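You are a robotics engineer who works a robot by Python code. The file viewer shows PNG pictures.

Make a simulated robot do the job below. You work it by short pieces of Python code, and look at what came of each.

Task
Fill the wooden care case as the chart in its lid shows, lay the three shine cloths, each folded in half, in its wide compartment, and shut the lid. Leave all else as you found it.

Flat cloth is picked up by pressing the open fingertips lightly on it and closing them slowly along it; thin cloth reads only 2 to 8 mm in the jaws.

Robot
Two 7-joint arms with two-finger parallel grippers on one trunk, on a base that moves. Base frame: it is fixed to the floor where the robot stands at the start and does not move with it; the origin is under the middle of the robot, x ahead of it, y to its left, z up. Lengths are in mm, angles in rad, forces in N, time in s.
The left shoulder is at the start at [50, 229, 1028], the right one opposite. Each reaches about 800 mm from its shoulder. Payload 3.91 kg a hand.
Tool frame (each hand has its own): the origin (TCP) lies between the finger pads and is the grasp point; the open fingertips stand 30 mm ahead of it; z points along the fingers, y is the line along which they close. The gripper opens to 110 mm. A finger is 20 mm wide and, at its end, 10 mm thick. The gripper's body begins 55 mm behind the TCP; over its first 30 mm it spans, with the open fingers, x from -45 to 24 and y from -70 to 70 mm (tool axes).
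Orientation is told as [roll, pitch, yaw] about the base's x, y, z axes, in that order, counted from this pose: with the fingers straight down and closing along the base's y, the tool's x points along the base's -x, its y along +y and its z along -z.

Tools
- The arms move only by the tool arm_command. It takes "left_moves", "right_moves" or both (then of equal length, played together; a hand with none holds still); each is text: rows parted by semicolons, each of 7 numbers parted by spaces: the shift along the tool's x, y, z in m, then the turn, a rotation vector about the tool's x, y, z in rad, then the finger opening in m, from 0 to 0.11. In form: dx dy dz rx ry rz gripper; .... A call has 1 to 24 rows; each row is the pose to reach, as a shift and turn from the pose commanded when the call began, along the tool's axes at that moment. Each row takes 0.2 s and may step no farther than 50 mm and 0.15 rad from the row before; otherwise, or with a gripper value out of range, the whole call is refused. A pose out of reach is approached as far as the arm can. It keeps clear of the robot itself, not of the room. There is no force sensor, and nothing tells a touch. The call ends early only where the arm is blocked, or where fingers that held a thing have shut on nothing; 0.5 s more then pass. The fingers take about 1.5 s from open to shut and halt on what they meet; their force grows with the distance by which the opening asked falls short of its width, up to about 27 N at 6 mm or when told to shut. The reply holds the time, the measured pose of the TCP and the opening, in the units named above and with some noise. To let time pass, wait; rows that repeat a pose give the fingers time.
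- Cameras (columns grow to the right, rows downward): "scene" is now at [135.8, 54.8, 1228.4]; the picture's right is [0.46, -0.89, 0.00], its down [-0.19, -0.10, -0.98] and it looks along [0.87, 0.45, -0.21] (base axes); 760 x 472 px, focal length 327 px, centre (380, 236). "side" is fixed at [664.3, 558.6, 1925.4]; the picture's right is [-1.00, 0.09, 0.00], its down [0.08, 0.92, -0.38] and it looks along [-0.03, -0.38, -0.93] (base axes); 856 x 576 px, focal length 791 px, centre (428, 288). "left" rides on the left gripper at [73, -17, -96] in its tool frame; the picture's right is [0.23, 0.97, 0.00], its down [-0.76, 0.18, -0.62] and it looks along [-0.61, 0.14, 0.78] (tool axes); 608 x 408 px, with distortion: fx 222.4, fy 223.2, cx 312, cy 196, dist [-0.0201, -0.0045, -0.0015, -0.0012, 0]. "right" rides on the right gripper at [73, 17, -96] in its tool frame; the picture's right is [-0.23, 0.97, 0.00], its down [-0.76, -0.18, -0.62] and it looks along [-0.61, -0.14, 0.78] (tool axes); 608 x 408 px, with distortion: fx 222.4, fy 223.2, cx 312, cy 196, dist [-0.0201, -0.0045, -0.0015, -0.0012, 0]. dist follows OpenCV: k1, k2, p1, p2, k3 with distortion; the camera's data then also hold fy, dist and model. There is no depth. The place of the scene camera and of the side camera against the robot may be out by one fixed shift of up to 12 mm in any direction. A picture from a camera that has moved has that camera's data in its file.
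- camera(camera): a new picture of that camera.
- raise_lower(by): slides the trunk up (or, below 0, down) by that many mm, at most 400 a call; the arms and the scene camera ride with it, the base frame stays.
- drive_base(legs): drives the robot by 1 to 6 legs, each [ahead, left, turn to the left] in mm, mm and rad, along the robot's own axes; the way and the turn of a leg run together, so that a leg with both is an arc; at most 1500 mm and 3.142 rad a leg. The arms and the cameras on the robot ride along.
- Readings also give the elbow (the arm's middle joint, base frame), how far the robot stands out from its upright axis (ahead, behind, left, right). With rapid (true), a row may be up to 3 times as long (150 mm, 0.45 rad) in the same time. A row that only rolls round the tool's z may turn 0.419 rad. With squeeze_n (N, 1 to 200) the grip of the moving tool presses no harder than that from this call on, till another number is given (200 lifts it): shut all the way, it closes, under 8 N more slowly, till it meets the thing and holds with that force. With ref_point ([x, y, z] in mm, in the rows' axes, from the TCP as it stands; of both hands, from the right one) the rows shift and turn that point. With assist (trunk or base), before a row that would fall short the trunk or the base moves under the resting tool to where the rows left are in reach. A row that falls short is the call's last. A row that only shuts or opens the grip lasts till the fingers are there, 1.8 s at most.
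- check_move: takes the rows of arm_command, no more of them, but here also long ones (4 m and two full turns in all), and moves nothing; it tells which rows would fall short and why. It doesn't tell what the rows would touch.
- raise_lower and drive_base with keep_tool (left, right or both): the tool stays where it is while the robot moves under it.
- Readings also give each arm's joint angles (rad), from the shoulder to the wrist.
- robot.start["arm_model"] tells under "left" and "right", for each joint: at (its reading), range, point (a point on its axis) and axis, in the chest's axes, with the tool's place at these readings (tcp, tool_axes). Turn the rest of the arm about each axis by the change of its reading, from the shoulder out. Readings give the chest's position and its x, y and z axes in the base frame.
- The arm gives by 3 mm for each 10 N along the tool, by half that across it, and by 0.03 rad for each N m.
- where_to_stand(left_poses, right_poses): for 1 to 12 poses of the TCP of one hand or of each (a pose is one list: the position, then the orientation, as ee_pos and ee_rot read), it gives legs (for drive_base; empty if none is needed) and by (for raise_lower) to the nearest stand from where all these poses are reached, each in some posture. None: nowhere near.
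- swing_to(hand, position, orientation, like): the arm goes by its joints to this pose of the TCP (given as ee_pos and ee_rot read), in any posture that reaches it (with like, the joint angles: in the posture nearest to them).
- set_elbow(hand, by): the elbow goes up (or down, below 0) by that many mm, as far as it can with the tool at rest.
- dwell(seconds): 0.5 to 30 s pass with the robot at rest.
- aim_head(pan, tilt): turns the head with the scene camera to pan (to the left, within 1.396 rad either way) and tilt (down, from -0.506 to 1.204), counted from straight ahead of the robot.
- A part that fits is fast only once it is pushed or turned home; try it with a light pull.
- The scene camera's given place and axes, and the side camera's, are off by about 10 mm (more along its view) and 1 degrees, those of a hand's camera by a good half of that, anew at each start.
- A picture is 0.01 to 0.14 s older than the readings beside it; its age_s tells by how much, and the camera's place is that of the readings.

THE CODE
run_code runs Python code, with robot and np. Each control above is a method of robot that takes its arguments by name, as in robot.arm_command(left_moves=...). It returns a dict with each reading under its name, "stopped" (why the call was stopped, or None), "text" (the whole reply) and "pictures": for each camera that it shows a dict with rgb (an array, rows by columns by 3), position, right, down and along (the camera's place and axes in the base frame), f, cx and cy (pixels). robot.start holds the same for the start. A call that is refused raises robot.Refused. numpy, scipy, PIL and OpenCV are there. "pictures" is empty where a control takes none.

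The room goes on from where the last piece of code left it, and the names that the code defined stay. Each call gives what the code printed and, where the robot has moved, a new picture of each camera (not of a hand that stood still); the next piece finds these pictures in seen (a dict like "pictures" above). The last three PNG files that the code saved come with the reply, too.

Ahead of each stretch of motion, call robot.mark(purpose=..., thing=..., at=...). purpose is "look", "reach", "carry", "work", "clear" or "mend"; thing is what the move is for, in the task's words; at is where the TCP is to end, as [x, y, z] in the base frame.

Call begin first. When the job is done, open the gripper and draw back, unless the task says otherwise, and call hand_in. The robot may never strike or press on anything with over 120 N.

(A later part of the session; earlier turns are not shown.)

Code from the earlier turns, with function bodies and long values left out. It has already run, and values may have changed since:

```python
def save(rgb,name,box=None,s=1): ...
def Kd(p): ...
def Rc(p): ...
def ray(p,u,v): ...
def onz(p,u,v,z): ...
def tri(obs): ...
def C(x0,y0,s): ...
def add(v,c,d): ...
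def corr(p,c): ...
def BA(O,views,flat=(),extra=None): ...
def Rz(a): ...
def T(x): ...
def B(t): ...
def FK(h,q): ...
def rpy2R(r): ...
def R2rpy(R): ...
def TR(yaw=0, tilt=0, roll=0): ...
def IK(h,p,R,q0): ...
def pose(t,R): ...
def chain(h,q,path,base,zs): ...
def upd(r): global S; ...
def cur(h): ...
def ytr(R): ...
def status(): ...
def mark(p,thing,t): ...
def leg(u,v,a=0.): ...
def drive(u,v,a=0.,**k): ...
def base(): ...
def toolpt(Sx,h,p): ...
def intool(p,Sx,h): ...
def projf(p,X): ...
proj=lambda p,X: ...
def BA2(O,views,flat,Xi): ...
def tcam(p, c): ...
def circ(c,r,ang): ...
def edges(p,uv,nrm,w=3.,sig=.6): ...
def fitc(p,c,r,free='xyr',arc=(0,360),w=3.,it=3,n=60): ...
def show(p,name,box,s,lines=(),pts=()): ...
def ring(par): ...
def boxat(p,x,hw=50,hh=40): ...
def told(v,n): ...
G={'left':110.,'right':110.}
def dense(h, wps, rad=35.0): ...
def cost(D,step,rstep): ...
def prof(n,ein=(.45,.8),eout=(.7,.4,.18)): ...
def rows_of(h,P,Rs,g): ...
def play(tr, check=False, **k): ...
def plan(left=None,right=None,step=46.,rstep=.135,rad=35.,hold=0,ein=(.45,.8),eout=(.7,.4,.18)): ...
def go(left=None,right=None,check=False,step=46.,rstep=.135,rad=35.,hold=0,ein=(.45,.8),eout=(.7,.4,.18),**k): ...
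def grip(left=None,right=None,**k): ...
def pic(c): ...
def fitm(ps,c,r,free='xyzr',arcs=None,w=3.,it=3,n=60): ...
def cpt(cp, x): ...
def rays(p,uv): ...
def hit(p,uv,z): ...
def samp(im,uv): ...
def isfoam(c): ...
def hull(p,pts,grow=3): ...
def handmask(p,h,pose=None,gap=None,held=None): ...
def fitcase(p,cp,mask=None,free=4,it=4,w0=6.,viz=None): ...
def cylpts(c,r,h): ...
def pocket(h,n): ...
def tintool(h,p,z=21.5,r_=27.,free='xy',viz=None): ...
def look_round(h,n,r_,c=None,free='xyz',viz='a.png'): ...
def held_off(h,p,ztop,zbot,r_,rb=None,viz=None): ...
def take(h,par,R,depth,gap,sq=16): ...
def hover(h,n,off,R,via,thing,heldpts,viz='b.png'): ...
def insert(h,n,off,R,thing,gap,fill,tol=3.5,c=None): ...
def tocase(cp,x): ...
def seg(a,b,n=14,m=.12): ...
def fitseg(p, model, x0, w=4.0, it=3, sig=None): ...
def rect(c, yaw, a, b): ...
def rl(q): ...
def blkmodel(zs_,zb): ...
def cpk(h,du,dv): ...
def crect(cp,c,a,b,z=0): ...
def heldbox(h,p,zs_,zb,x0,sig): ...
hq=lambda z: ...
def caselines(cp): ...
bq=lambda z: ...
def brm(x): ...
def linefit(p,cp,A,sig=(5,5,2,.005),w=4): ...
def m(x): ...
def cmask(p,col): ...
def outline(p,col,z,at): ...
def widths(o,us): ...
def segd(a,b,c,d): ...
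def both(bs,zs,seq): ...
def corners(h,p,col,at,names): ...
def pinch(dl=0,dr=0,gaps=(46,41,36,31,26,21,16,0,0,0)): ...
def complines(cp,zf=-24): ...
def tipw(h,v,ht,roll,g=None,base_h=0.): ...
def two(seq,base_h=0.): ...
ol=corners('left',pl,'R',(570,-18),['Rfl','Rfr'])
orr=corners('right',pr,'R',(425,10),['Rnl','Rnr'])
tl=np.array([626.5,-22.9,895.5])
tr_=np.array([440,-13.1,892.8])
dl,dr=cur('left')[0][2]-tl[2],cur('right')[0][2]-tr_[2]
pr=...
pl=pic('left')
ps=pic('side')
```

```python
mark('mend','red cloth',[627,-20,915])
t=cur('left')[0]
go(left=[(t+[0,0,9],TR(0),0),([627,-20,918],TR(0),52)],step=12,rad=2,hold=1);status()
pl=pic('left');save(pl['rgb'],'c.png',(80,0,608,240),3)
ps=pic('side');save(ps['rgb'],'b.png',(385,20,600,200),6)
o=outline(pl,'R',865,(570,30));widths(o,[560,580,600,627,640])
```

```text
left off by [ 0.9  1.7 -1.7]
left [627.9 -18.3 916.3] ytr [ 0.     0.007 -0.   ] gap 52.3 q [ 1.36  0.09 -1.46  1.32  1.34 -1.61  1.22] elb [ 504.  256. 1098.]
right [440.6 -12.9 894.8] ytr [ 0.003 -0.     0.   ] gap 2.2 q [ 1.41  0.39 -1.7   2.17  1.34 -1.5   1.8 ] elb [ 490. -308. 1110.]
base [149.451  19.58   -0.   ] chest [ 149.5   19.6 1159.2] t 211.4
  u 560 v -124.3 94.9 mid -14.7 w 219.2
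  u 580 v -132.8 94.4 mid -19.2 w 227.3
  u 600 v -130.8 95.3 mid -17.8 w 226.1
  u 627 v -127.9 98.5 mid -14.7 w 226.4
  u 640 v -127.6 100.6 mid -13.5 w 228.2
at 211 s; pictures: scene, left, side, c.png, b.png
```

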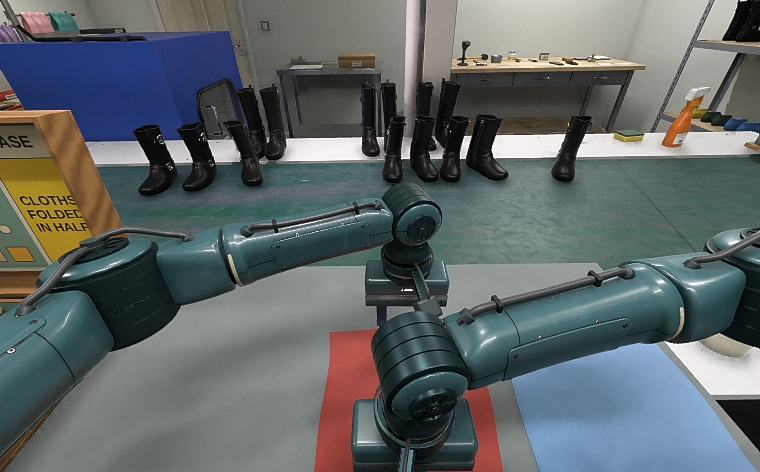

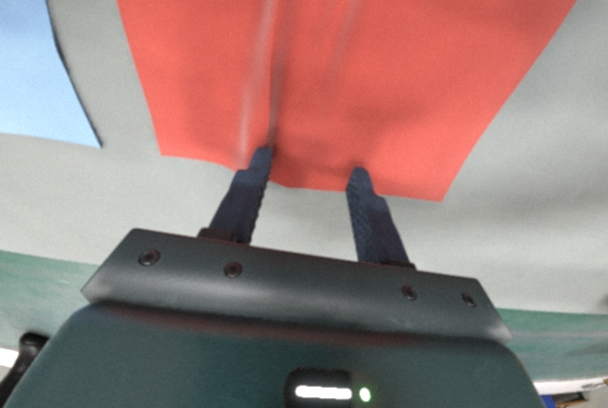

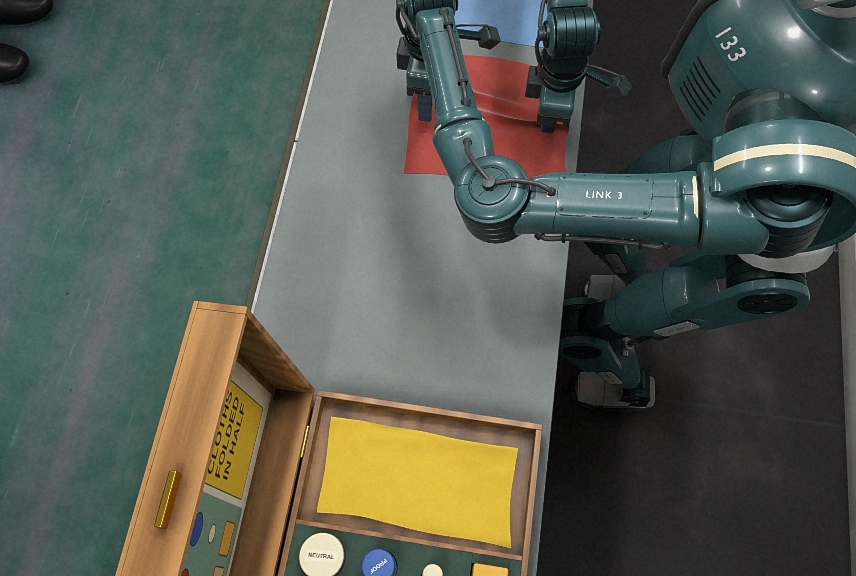

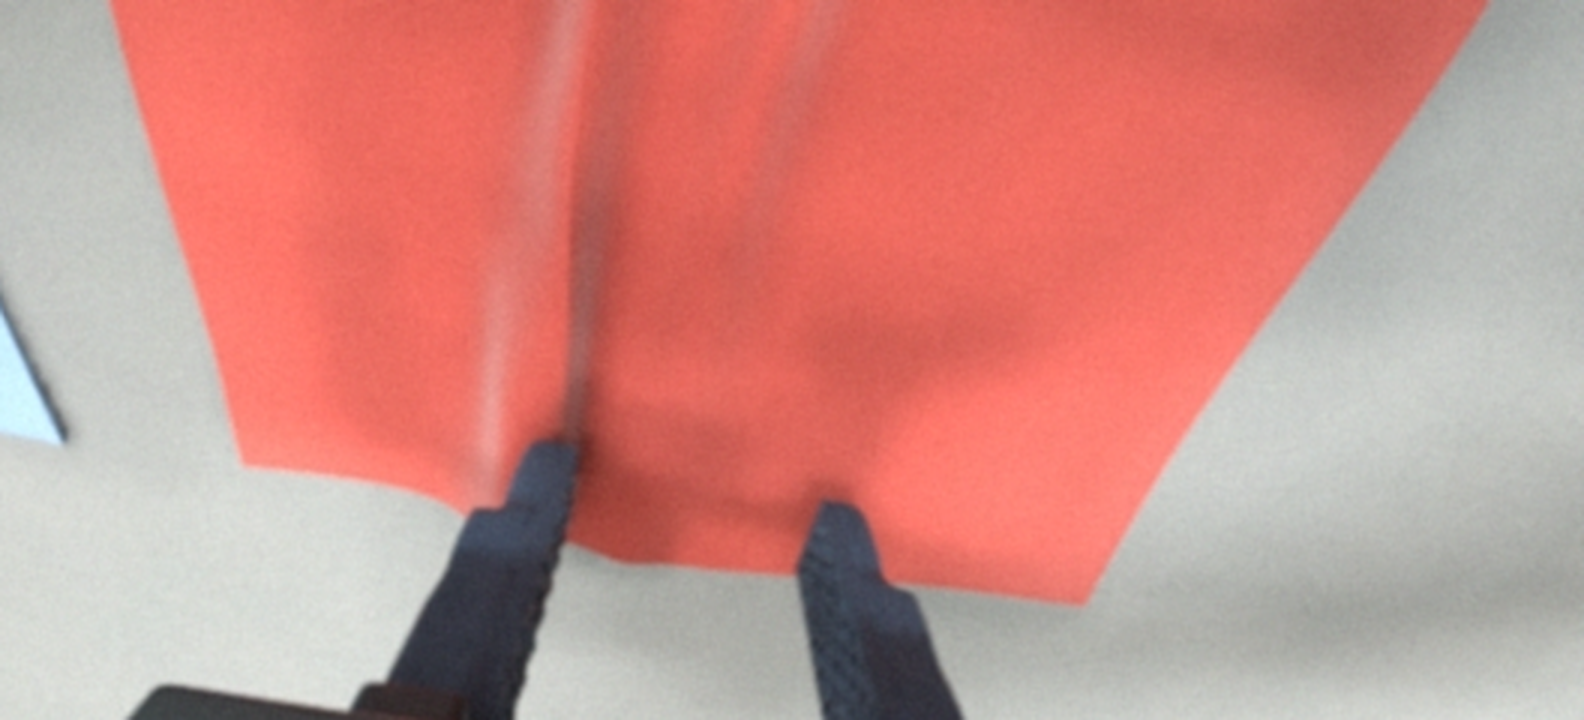

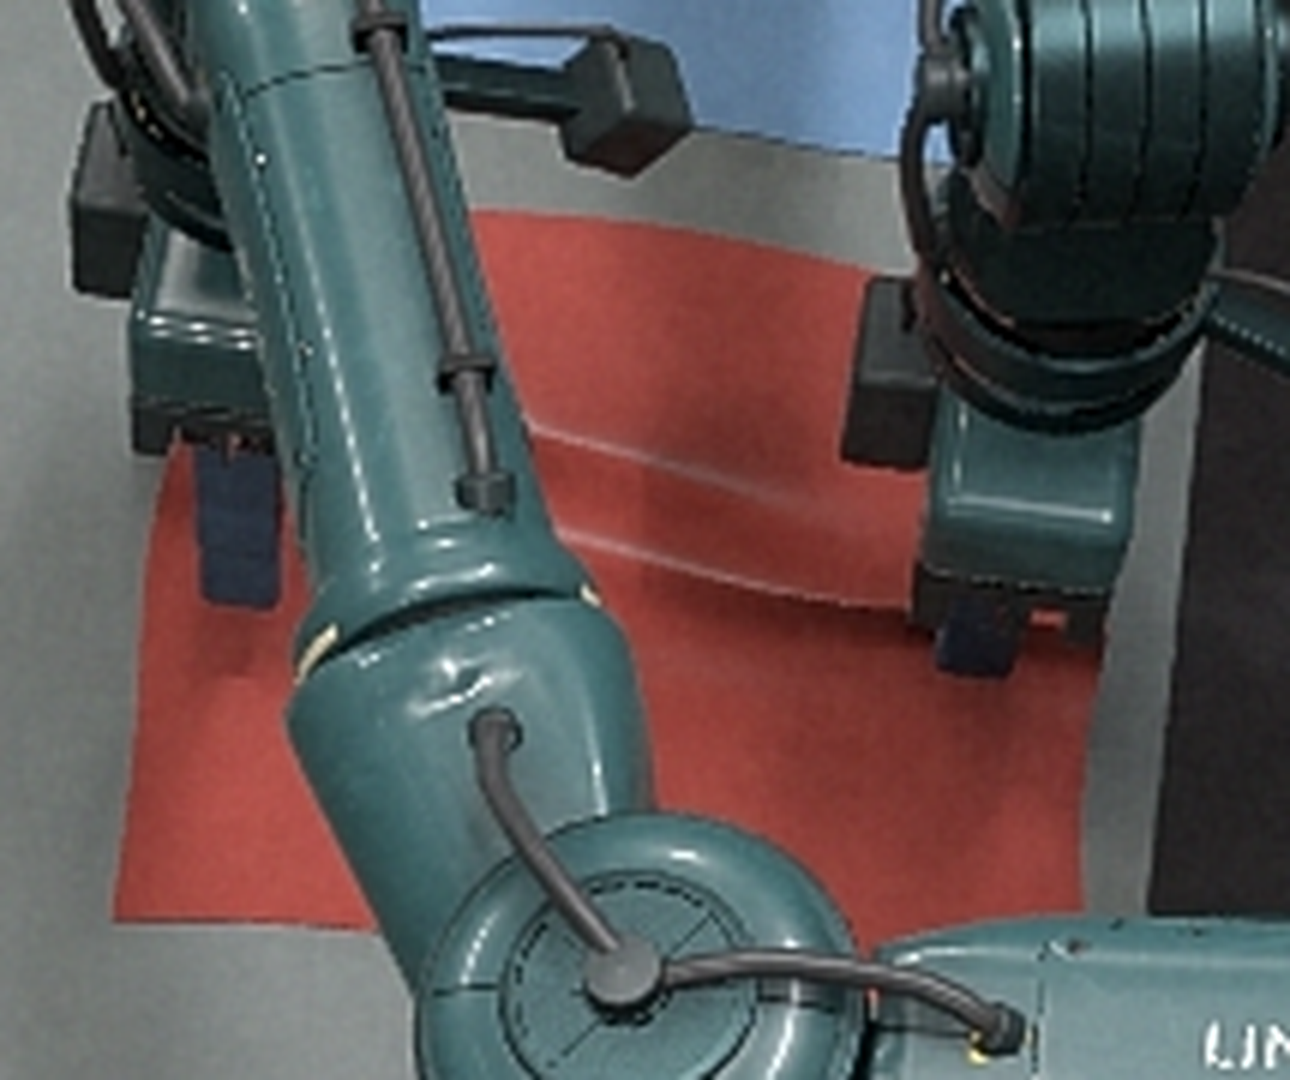

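```python
for z in(865,875,882): print(z,hit(pl,[[243,140],[255,140],[265,140],[273,140],[284,140],[287,187]],z).round(1).tolist())
print(hit(ps,[[385+530/6,20+425/6],[385+560/6,20+535/6],[385+800/6,20+595/6]],877))
save(pl['rgb'],'a.png',(190,60,400,220),7)
```

```text
865 [[627.6, -67.6, 865.0], [625.7, -59.4, 865.0], [624.2, -52.5, 865.0], [622.9, -47.0, 865.0], [621.2, -39.5, 865.0], [661.2, -31.2, 865.0]]
875 [[622.4, -65.4, 875.0], [620.6, -57.7, 875.0], [619.2, -51.3, 875.0], [618.0, -46.1, 875.0], [616.4, -39.1, 875.0], [653.7, -31.4, 875.0]]
882 [[618.7, -63.8, 882.0], [617.1, -56.5, 882.0], [615.7, -50.4, 882.0], [614.6, -45.5, 882.0], [613.1, -38.9, 882.0], [648.5, -31.6, 882.0]]
[[563.91  -52.916 877.   ]
 [551.391 -19.983 877.   ]
 [487.399 -11.339 877.   ]]
at 211 s; pictures: a.png
```

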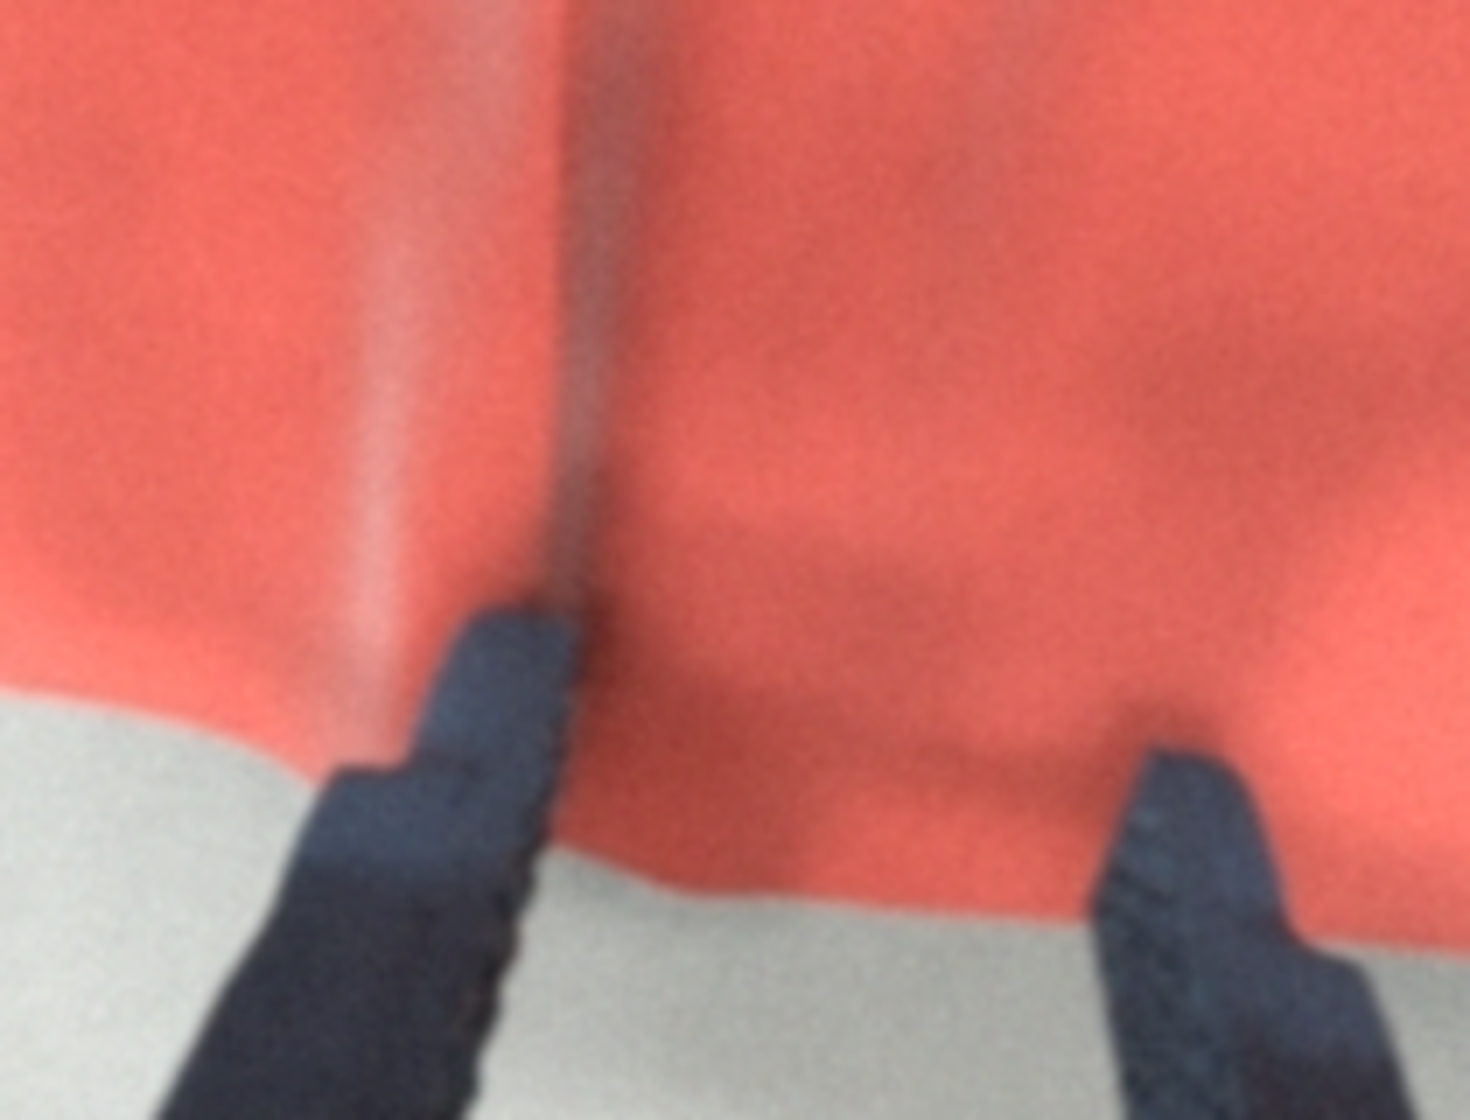

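```python
tl=np.array([627,-20,895.6])
go(left=[(tl+[0,0,15],TR(0),55),(tl,)],step=7,rad=2,ein=(),eout=(.6,.3));status()
pl=pic('left');save(pl['rgb'],'a.png',(190,60,430,240),6)
o=outline(pl,'R',865,(570,30));widths(o,[600,627,640])
```

```text
left off by [-0.8 -1.6  2.3]
left [626.2 -21.6 897.9] ytr [-0.     0.002 -0.   ] gap 52.6 q [ 1.33  0.08 -1.47  1.3   1.32 -1.58  1.21] elb [ 502.  253. 1088.]
right [440.5 -12.9 894.8] ytr [ 0.003 -0.     0.   ] gap 2.2 q [ 1.41  0.39 -1.7   2.17  1.34 -1.5   1.8 ] elb [ 490. -308. 1110.]
base [149.257  19.529  -0.   ] chest [ 149.3   19.5 1159.3] t 213.1
  u 600 v -134.5 94.8 mid -19.9 w 229.4
  u 627 v -133.4 98.1 mid -17.6 w 231.5
  u 640 v -134.3 100.2 mid -17.0 w 234.5
at 213 s; pictures: scene, left, side, a.png
```

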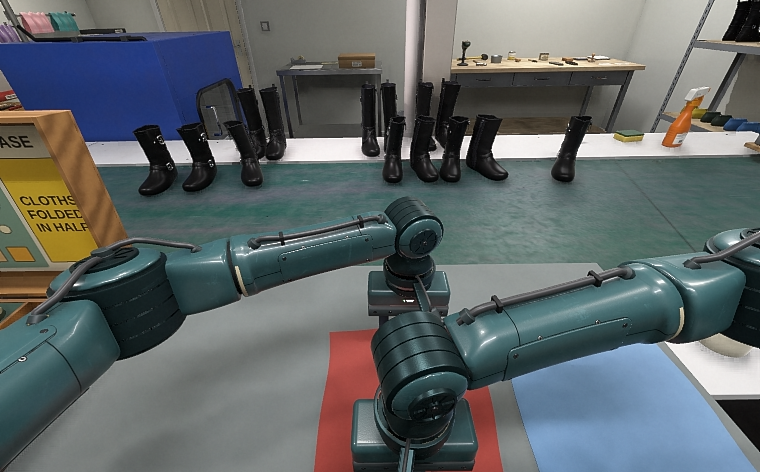

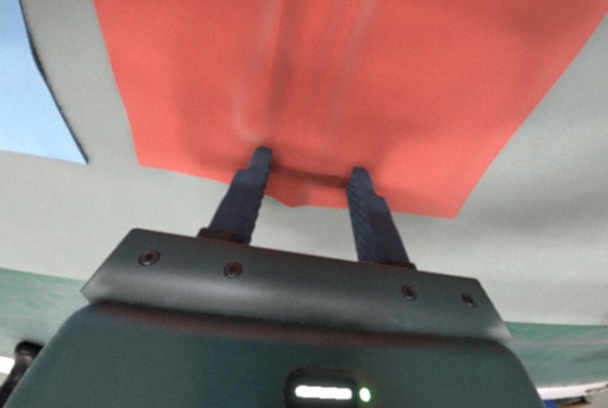

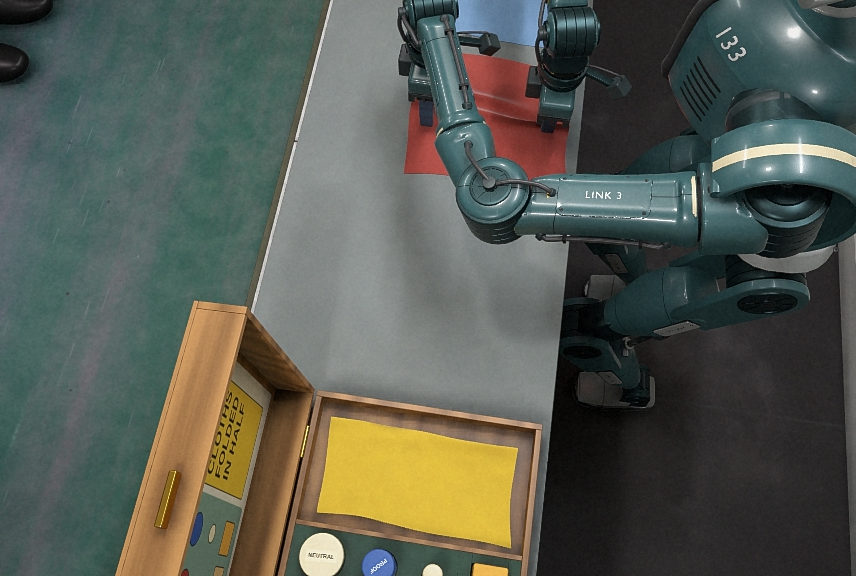

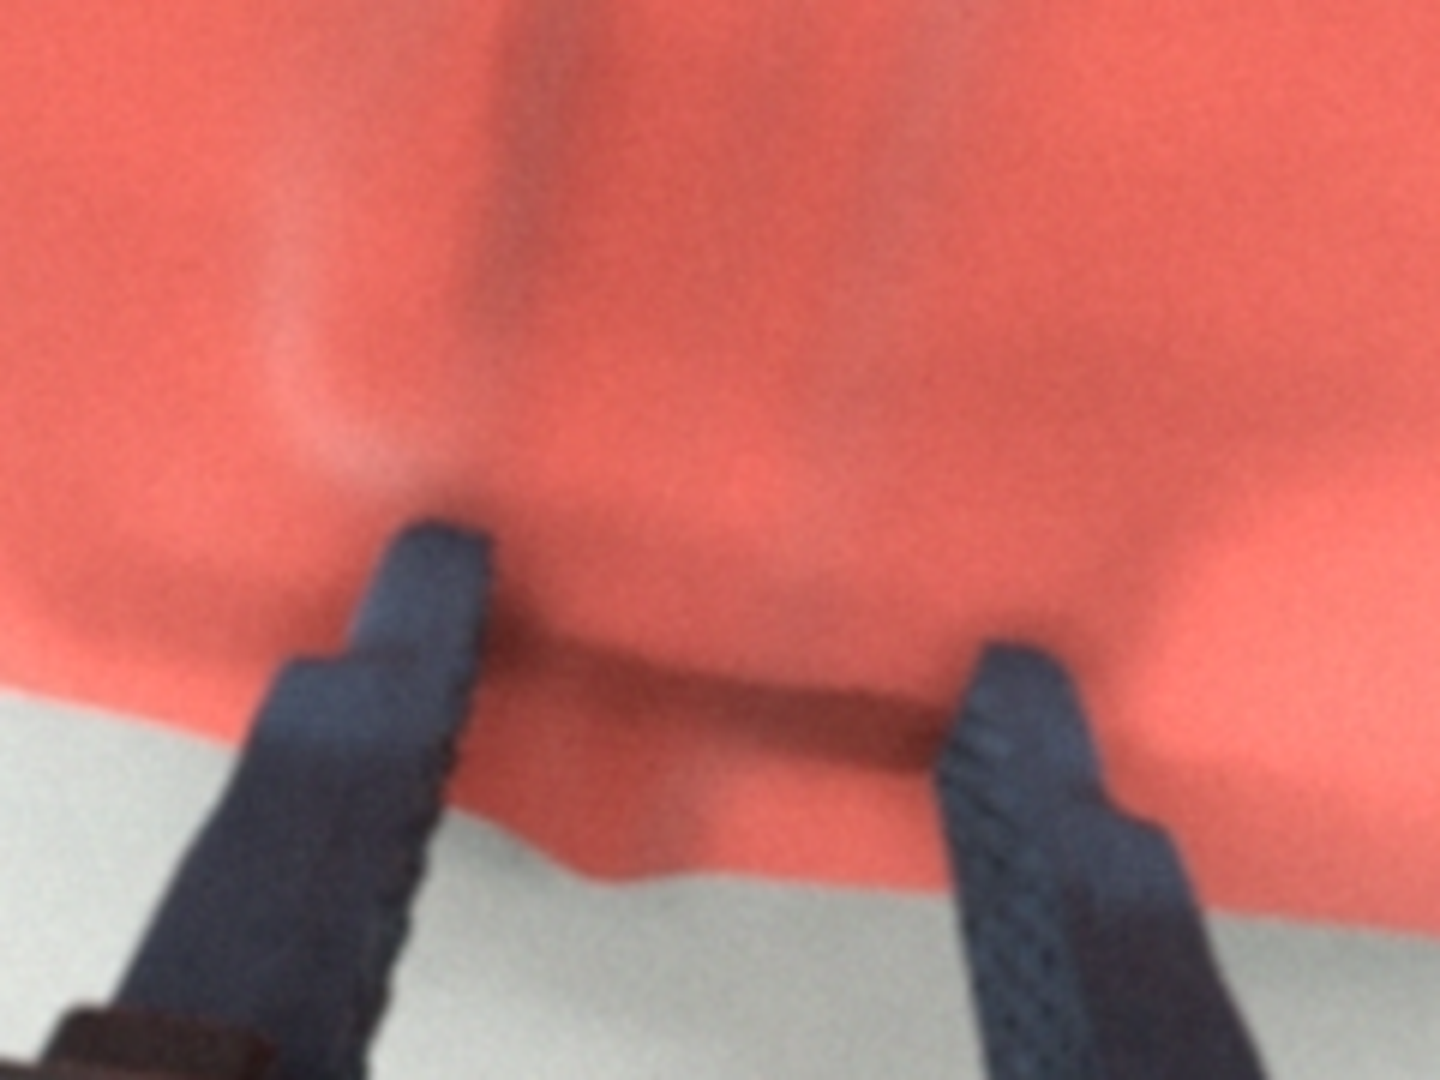

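```python
upd(robot.arm_command(left_moves='; '.join('0 %.4f -0.0005 0 0 0 %.4f'%(min(.0005*(i+1),.003),g/1000) for i,g in enumerate((48,43,38,33,28,23,17,0,0))),squeeze_n=25));G['left']=0.;status()
pl=pic('left');save(pl['rgb'],'a.png',(130,0,490,240),4.4)
o=outline(pl,'R',865,(570,40));widths(o,[600,627,640])
```

```text
left [626.2 -18.8 899.9] ytr [ 0.003 -0.005 -0.002] gap 3.1 q [ 1.33  0.08 -1.46  1.3   1.33 -1.59  1.21] elb [ 503.  255. 1088.]
right [440.5 -12.9 894.8] ytr [0.001 0.002 0.   ] gap 2.2 q [ 1.41  0.39 -1.7   2.17  1.34 -1.5   1.8 ] elb [ 490. -308. 1110.]
base [148.871  19.427  -0.   ] chest [ 148.9   19.4 1159.3] t 217.5
  u 600 v -123.5 89.3 mid -17.1 w 212.7
  u 627 v -119.4 90.6 mid -14.4 w 210.0
  u 640 v -118.2 92.2 mid -13.0 w 210.5
at 217 s; pictures: scene, left, side, a.png
```

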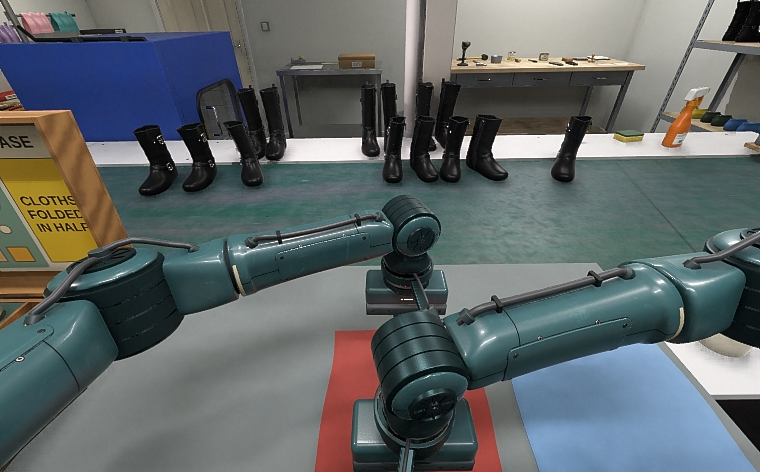

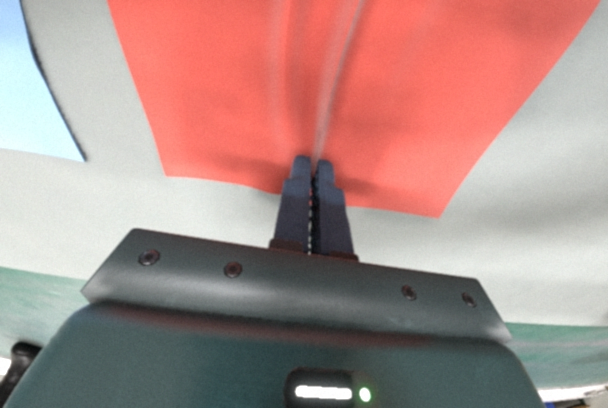

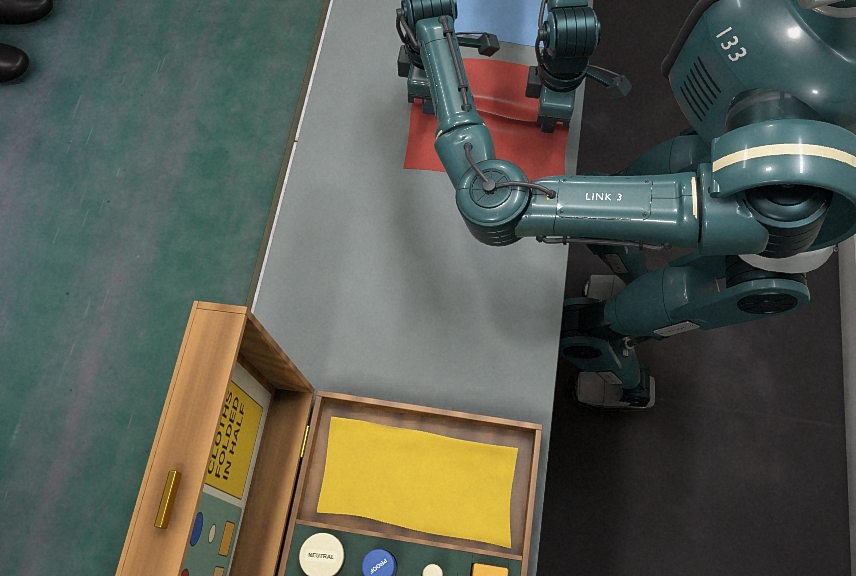

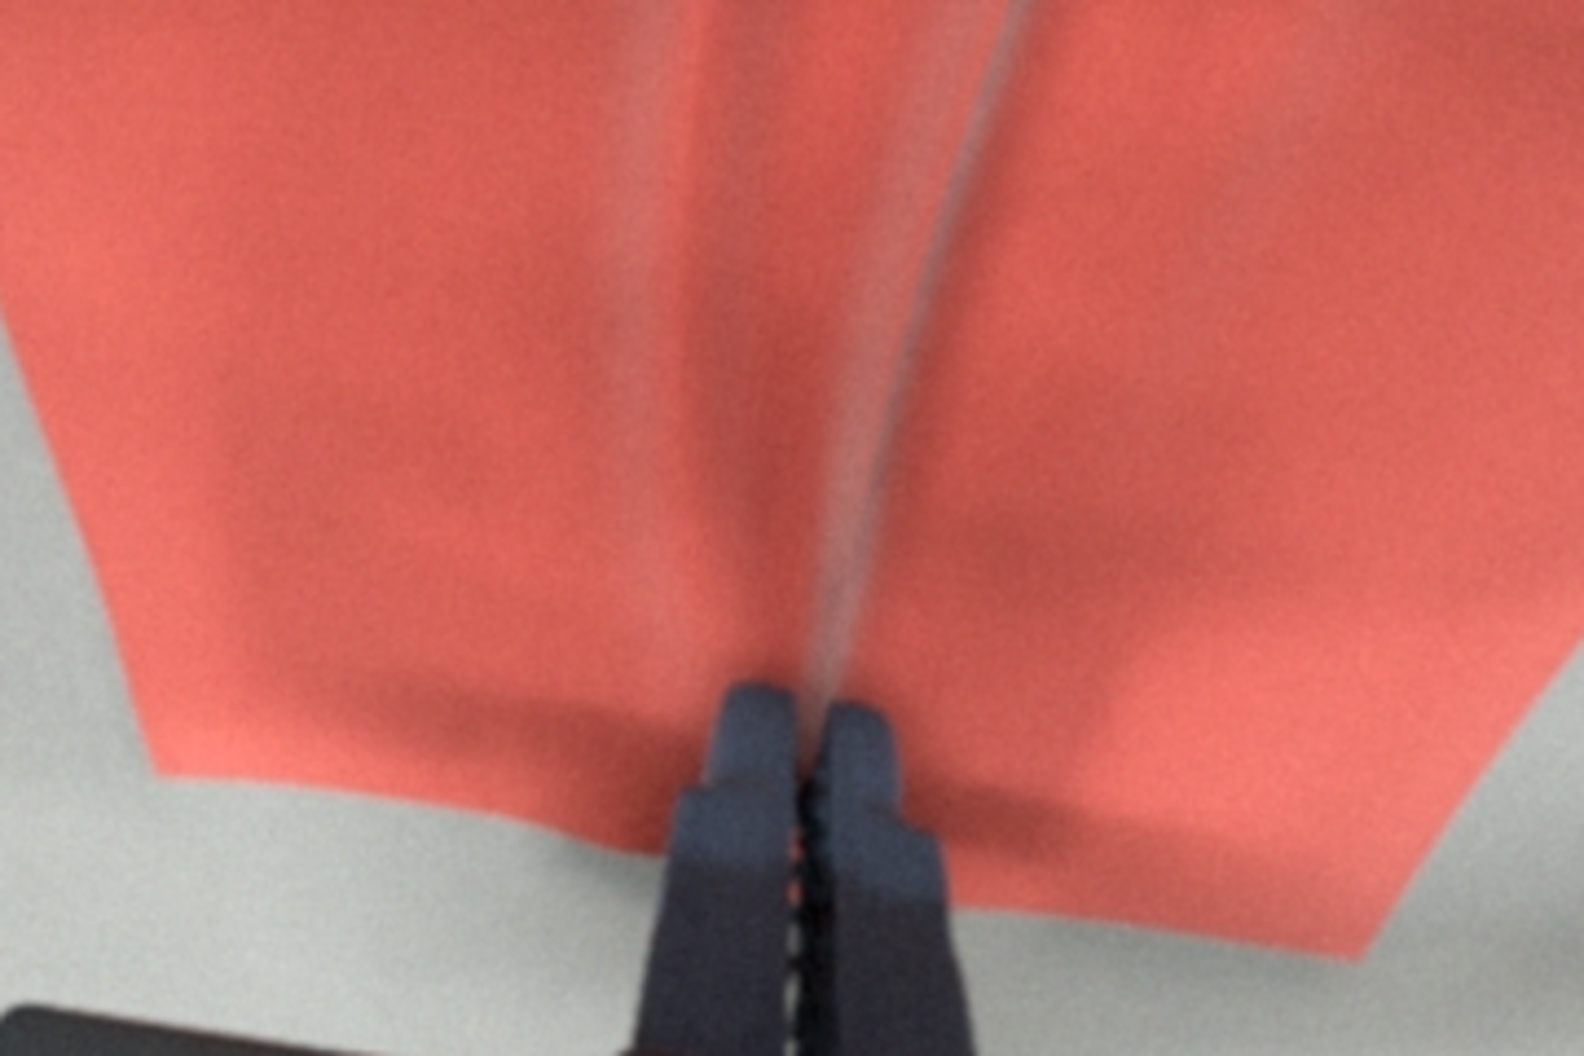

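```python
mark('work','red cloth',[440,-13,1053])
Lw=[([626.2,-17,1059],TR(0))];Rw=[([440.5,-15,1054],TR(0))]
go(Lw,Rw,step=22);status()
pl=pic('left');pr=pic('right');save(pl['rgb'],'a.png',(200,0,440,220),4.5);save(pr['rgb'],'b.png',(200,20,440,220),5)
ps=pic('side');save(ps['rgb'],'c.png',(360,0,620,140),5)
```

```text
left off by [-0.1  0.8 -4. ]
right off by [-0.2 -0.7 -1.6]
left [ 626.1  -16.2 1055. ] ytr [0.002 0.003 0.004] gap 2.4 q [ 1.63  0.08 -1.36  1.31  1.57 -1.79  1.23] elb [ 509.  253. 1180.]
right [ 440.3  -15.7 1052.4] ytr [ 0.001 -0.     0.002] gap 2.2 q [ 1.7   0.39 -1.38  2.17  1.8  -1.7   1.8 ] elb [ 491. -309. 1200.]
base [149.888  19.489  -0.   ] chest [ 149.9   19.5 1159.1] t 219.8
at 220 s; pictures: scene, right, left, side, a.png, b.png, c.png
```

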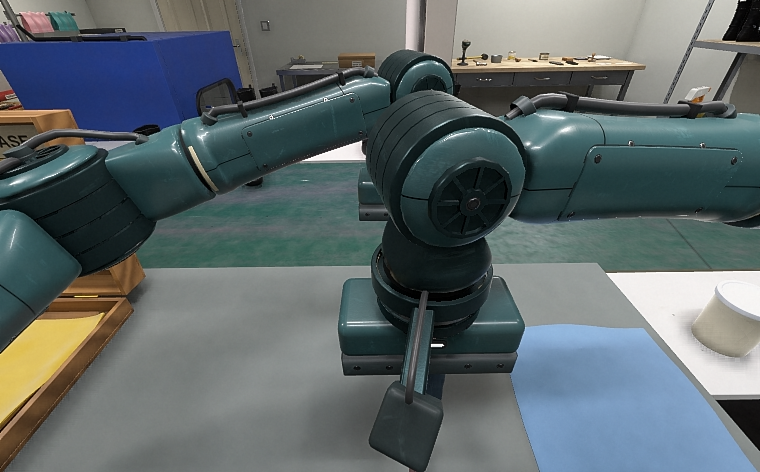

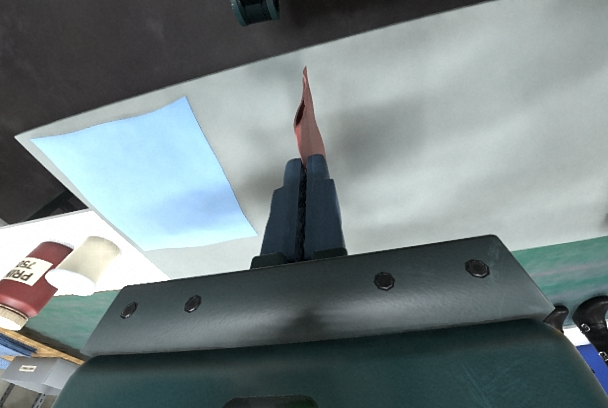

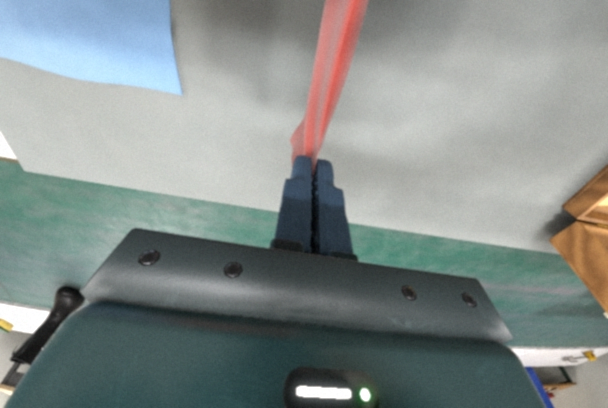

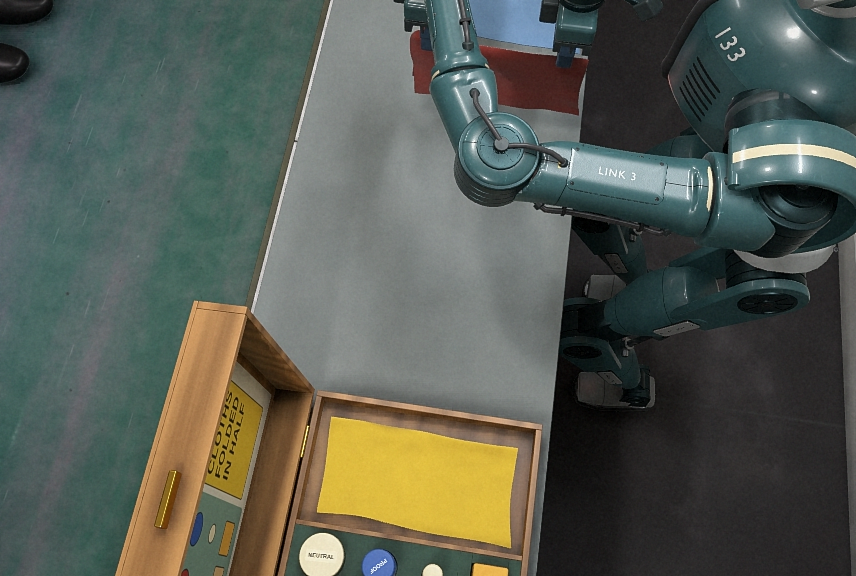

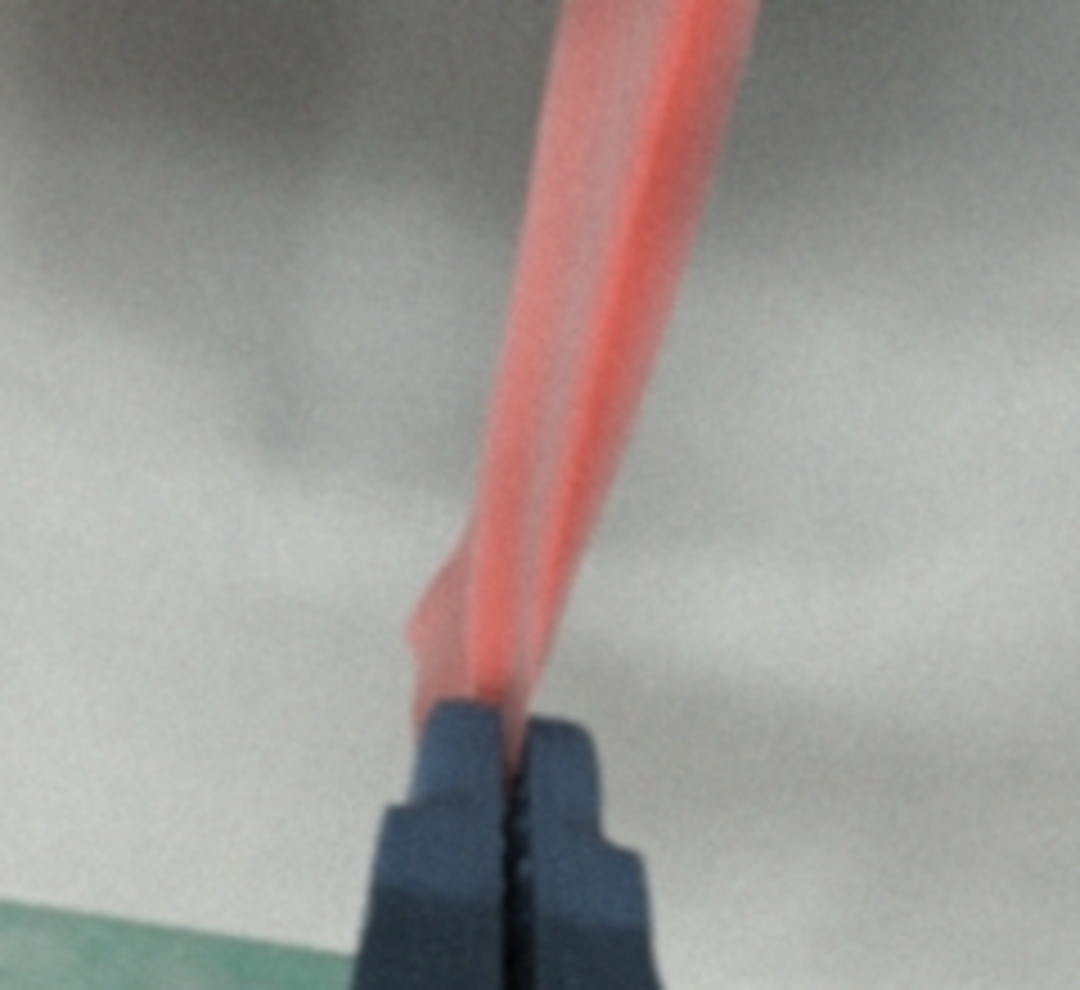

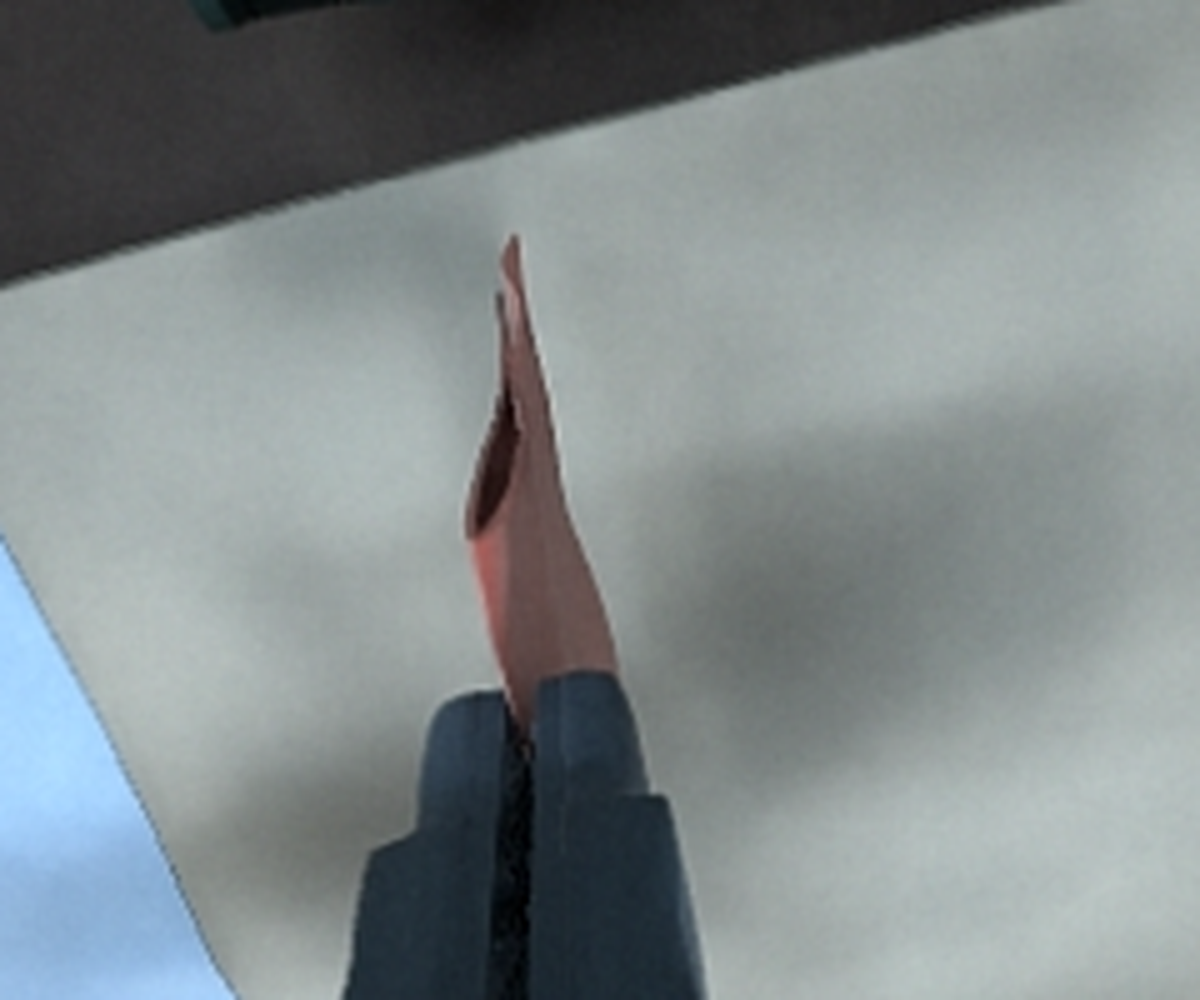

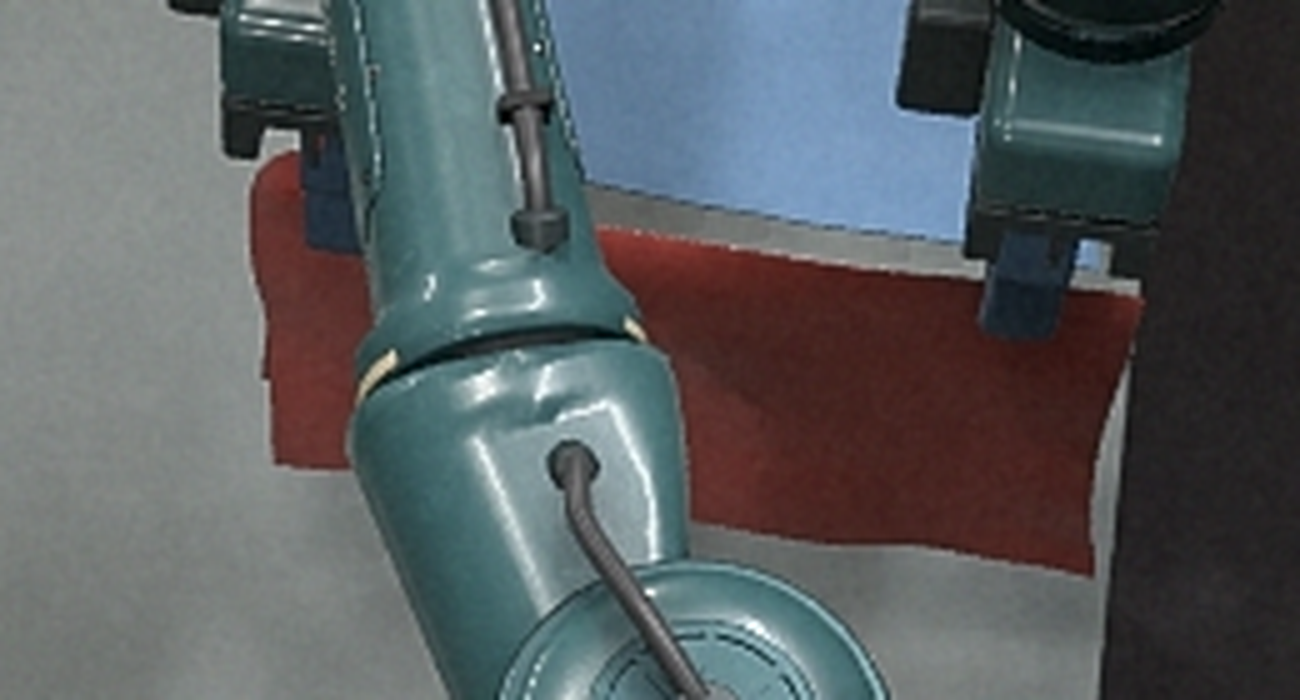

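```python
def onv(p,uv,v):
    d=rays(p,np.atleast_2d(uv));return p['position']+d*((v-p['position'][1])/d[:,1])[:,None]
for v in(-10,-16,-25,-35,-45): print(v,onv(ps,[[413,75.6],[415,92.6],[578.6,115]],v).round(1).tolist())
for z in(905,915,930,950,970): print(z,hit(pl,[[291,140],[292.5,162]],z).round(1).tolist(),hit(pr,[[300,78.5],[303,67]],z).round(1).tolist())
print(pl['position'])
```

```text
-10 [[651.6, -10.0, 953.5], [649.5, -10.0, 912.4], [399.1, -10.0, 910.2]]
-16 [[652.8, -16.0, 945.5], [650.7, -16.0, 904.0], [398.2, -16.0, 901.7]]
-25 [[654.6, -25.0, 933.4], [652.5, -25.0, 891.4], [396.8, -25.0, 889.1]]
-35 [[656.7, -35.0, 919.9], [654.5, -35.0, 877.4], [395.4, -35.0, 875.0]]
-45 [[658.7, -45.0, 906.4], [656.5, -45.0, 863.3], [393.9, -45.0, 861.0]]
905 [[664.0, -32.1, 905.0], [692.5, -25.5, 905.0]] [[409.2, -17.8, 905.0], [400.3, -12.5, 905.0]]
915 [[659.3, -32.1, 915.0], [686.7, -25.8, 915.0]] [[407.4, -16.8, 915.0], [398.9, -11.8, 915.0]]
930 [[652.3, -32.2, 930.0], [678.0, -26.2, 930.0]] [[404.7, -15.4, 930.0], [396.8, -10.7, 930.0]]
950 [[643.0, -32.2, 950.0], [666.4, -26.8, 950.0]] [[401.2, -13.6, 950.0], [394.0, -9.3, 950.0]]
970 [[633.8, -32.3, 970.0], [654.8, -27.4, 970.0]] [[397.6, -11.7, 970.0], [391.2, -7.8, 970.0]]
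[ 550.048  -32.687 1150.166]
at 220 s; pictures: none, as the robot has not moved
```

```python
mark('carry','red cloth',[440,510,1052])
drive(150,545)
UU={'left':647.3,'right':461.5}
seq1=[(612,150,0),(623,120,0)]
seq2=[(609,104,0.0),(592,93,.06),(562,63,.2),(532,33,.34),(505,11,.42)]
go(*two(seq1+seq2,2.),check=True)
mark('carry','red cloth',tipw('right',505,13,.42)[0])
go(*two(seq1,2.),step=25,rad=15);status()
pl=pic('left');pr=pic('right');save(pl['rgb'],'a.png',(150,0,470,240),4);save(pr['rgb'],'b.png',(150,0,470,240),4)
```

```text
every row is in reach
left [ 647.1  621.6 1023.8] ytr [-0.002 -0.003  0.002] gap 2.4 q [ 1.59  0.4  -1.43  1.49  1.58 -1.73  1.1 ] elb [ 495.  876. 1168.]
right [ 461.7  622.6 1021.9] ytr [-0.    -0.002  0.002] gap 2.2 q [ 1.66  0.03 -1.48  1.82  1.69 -1.64  1.79] elb [ 509.  326. 1190.]
base [150.434 545.746  -0.003] chest [ 150.4  545.7 1158.7] t 227.1
at 227 s; pictures: scene, right, left, side, a.png, b.png
```

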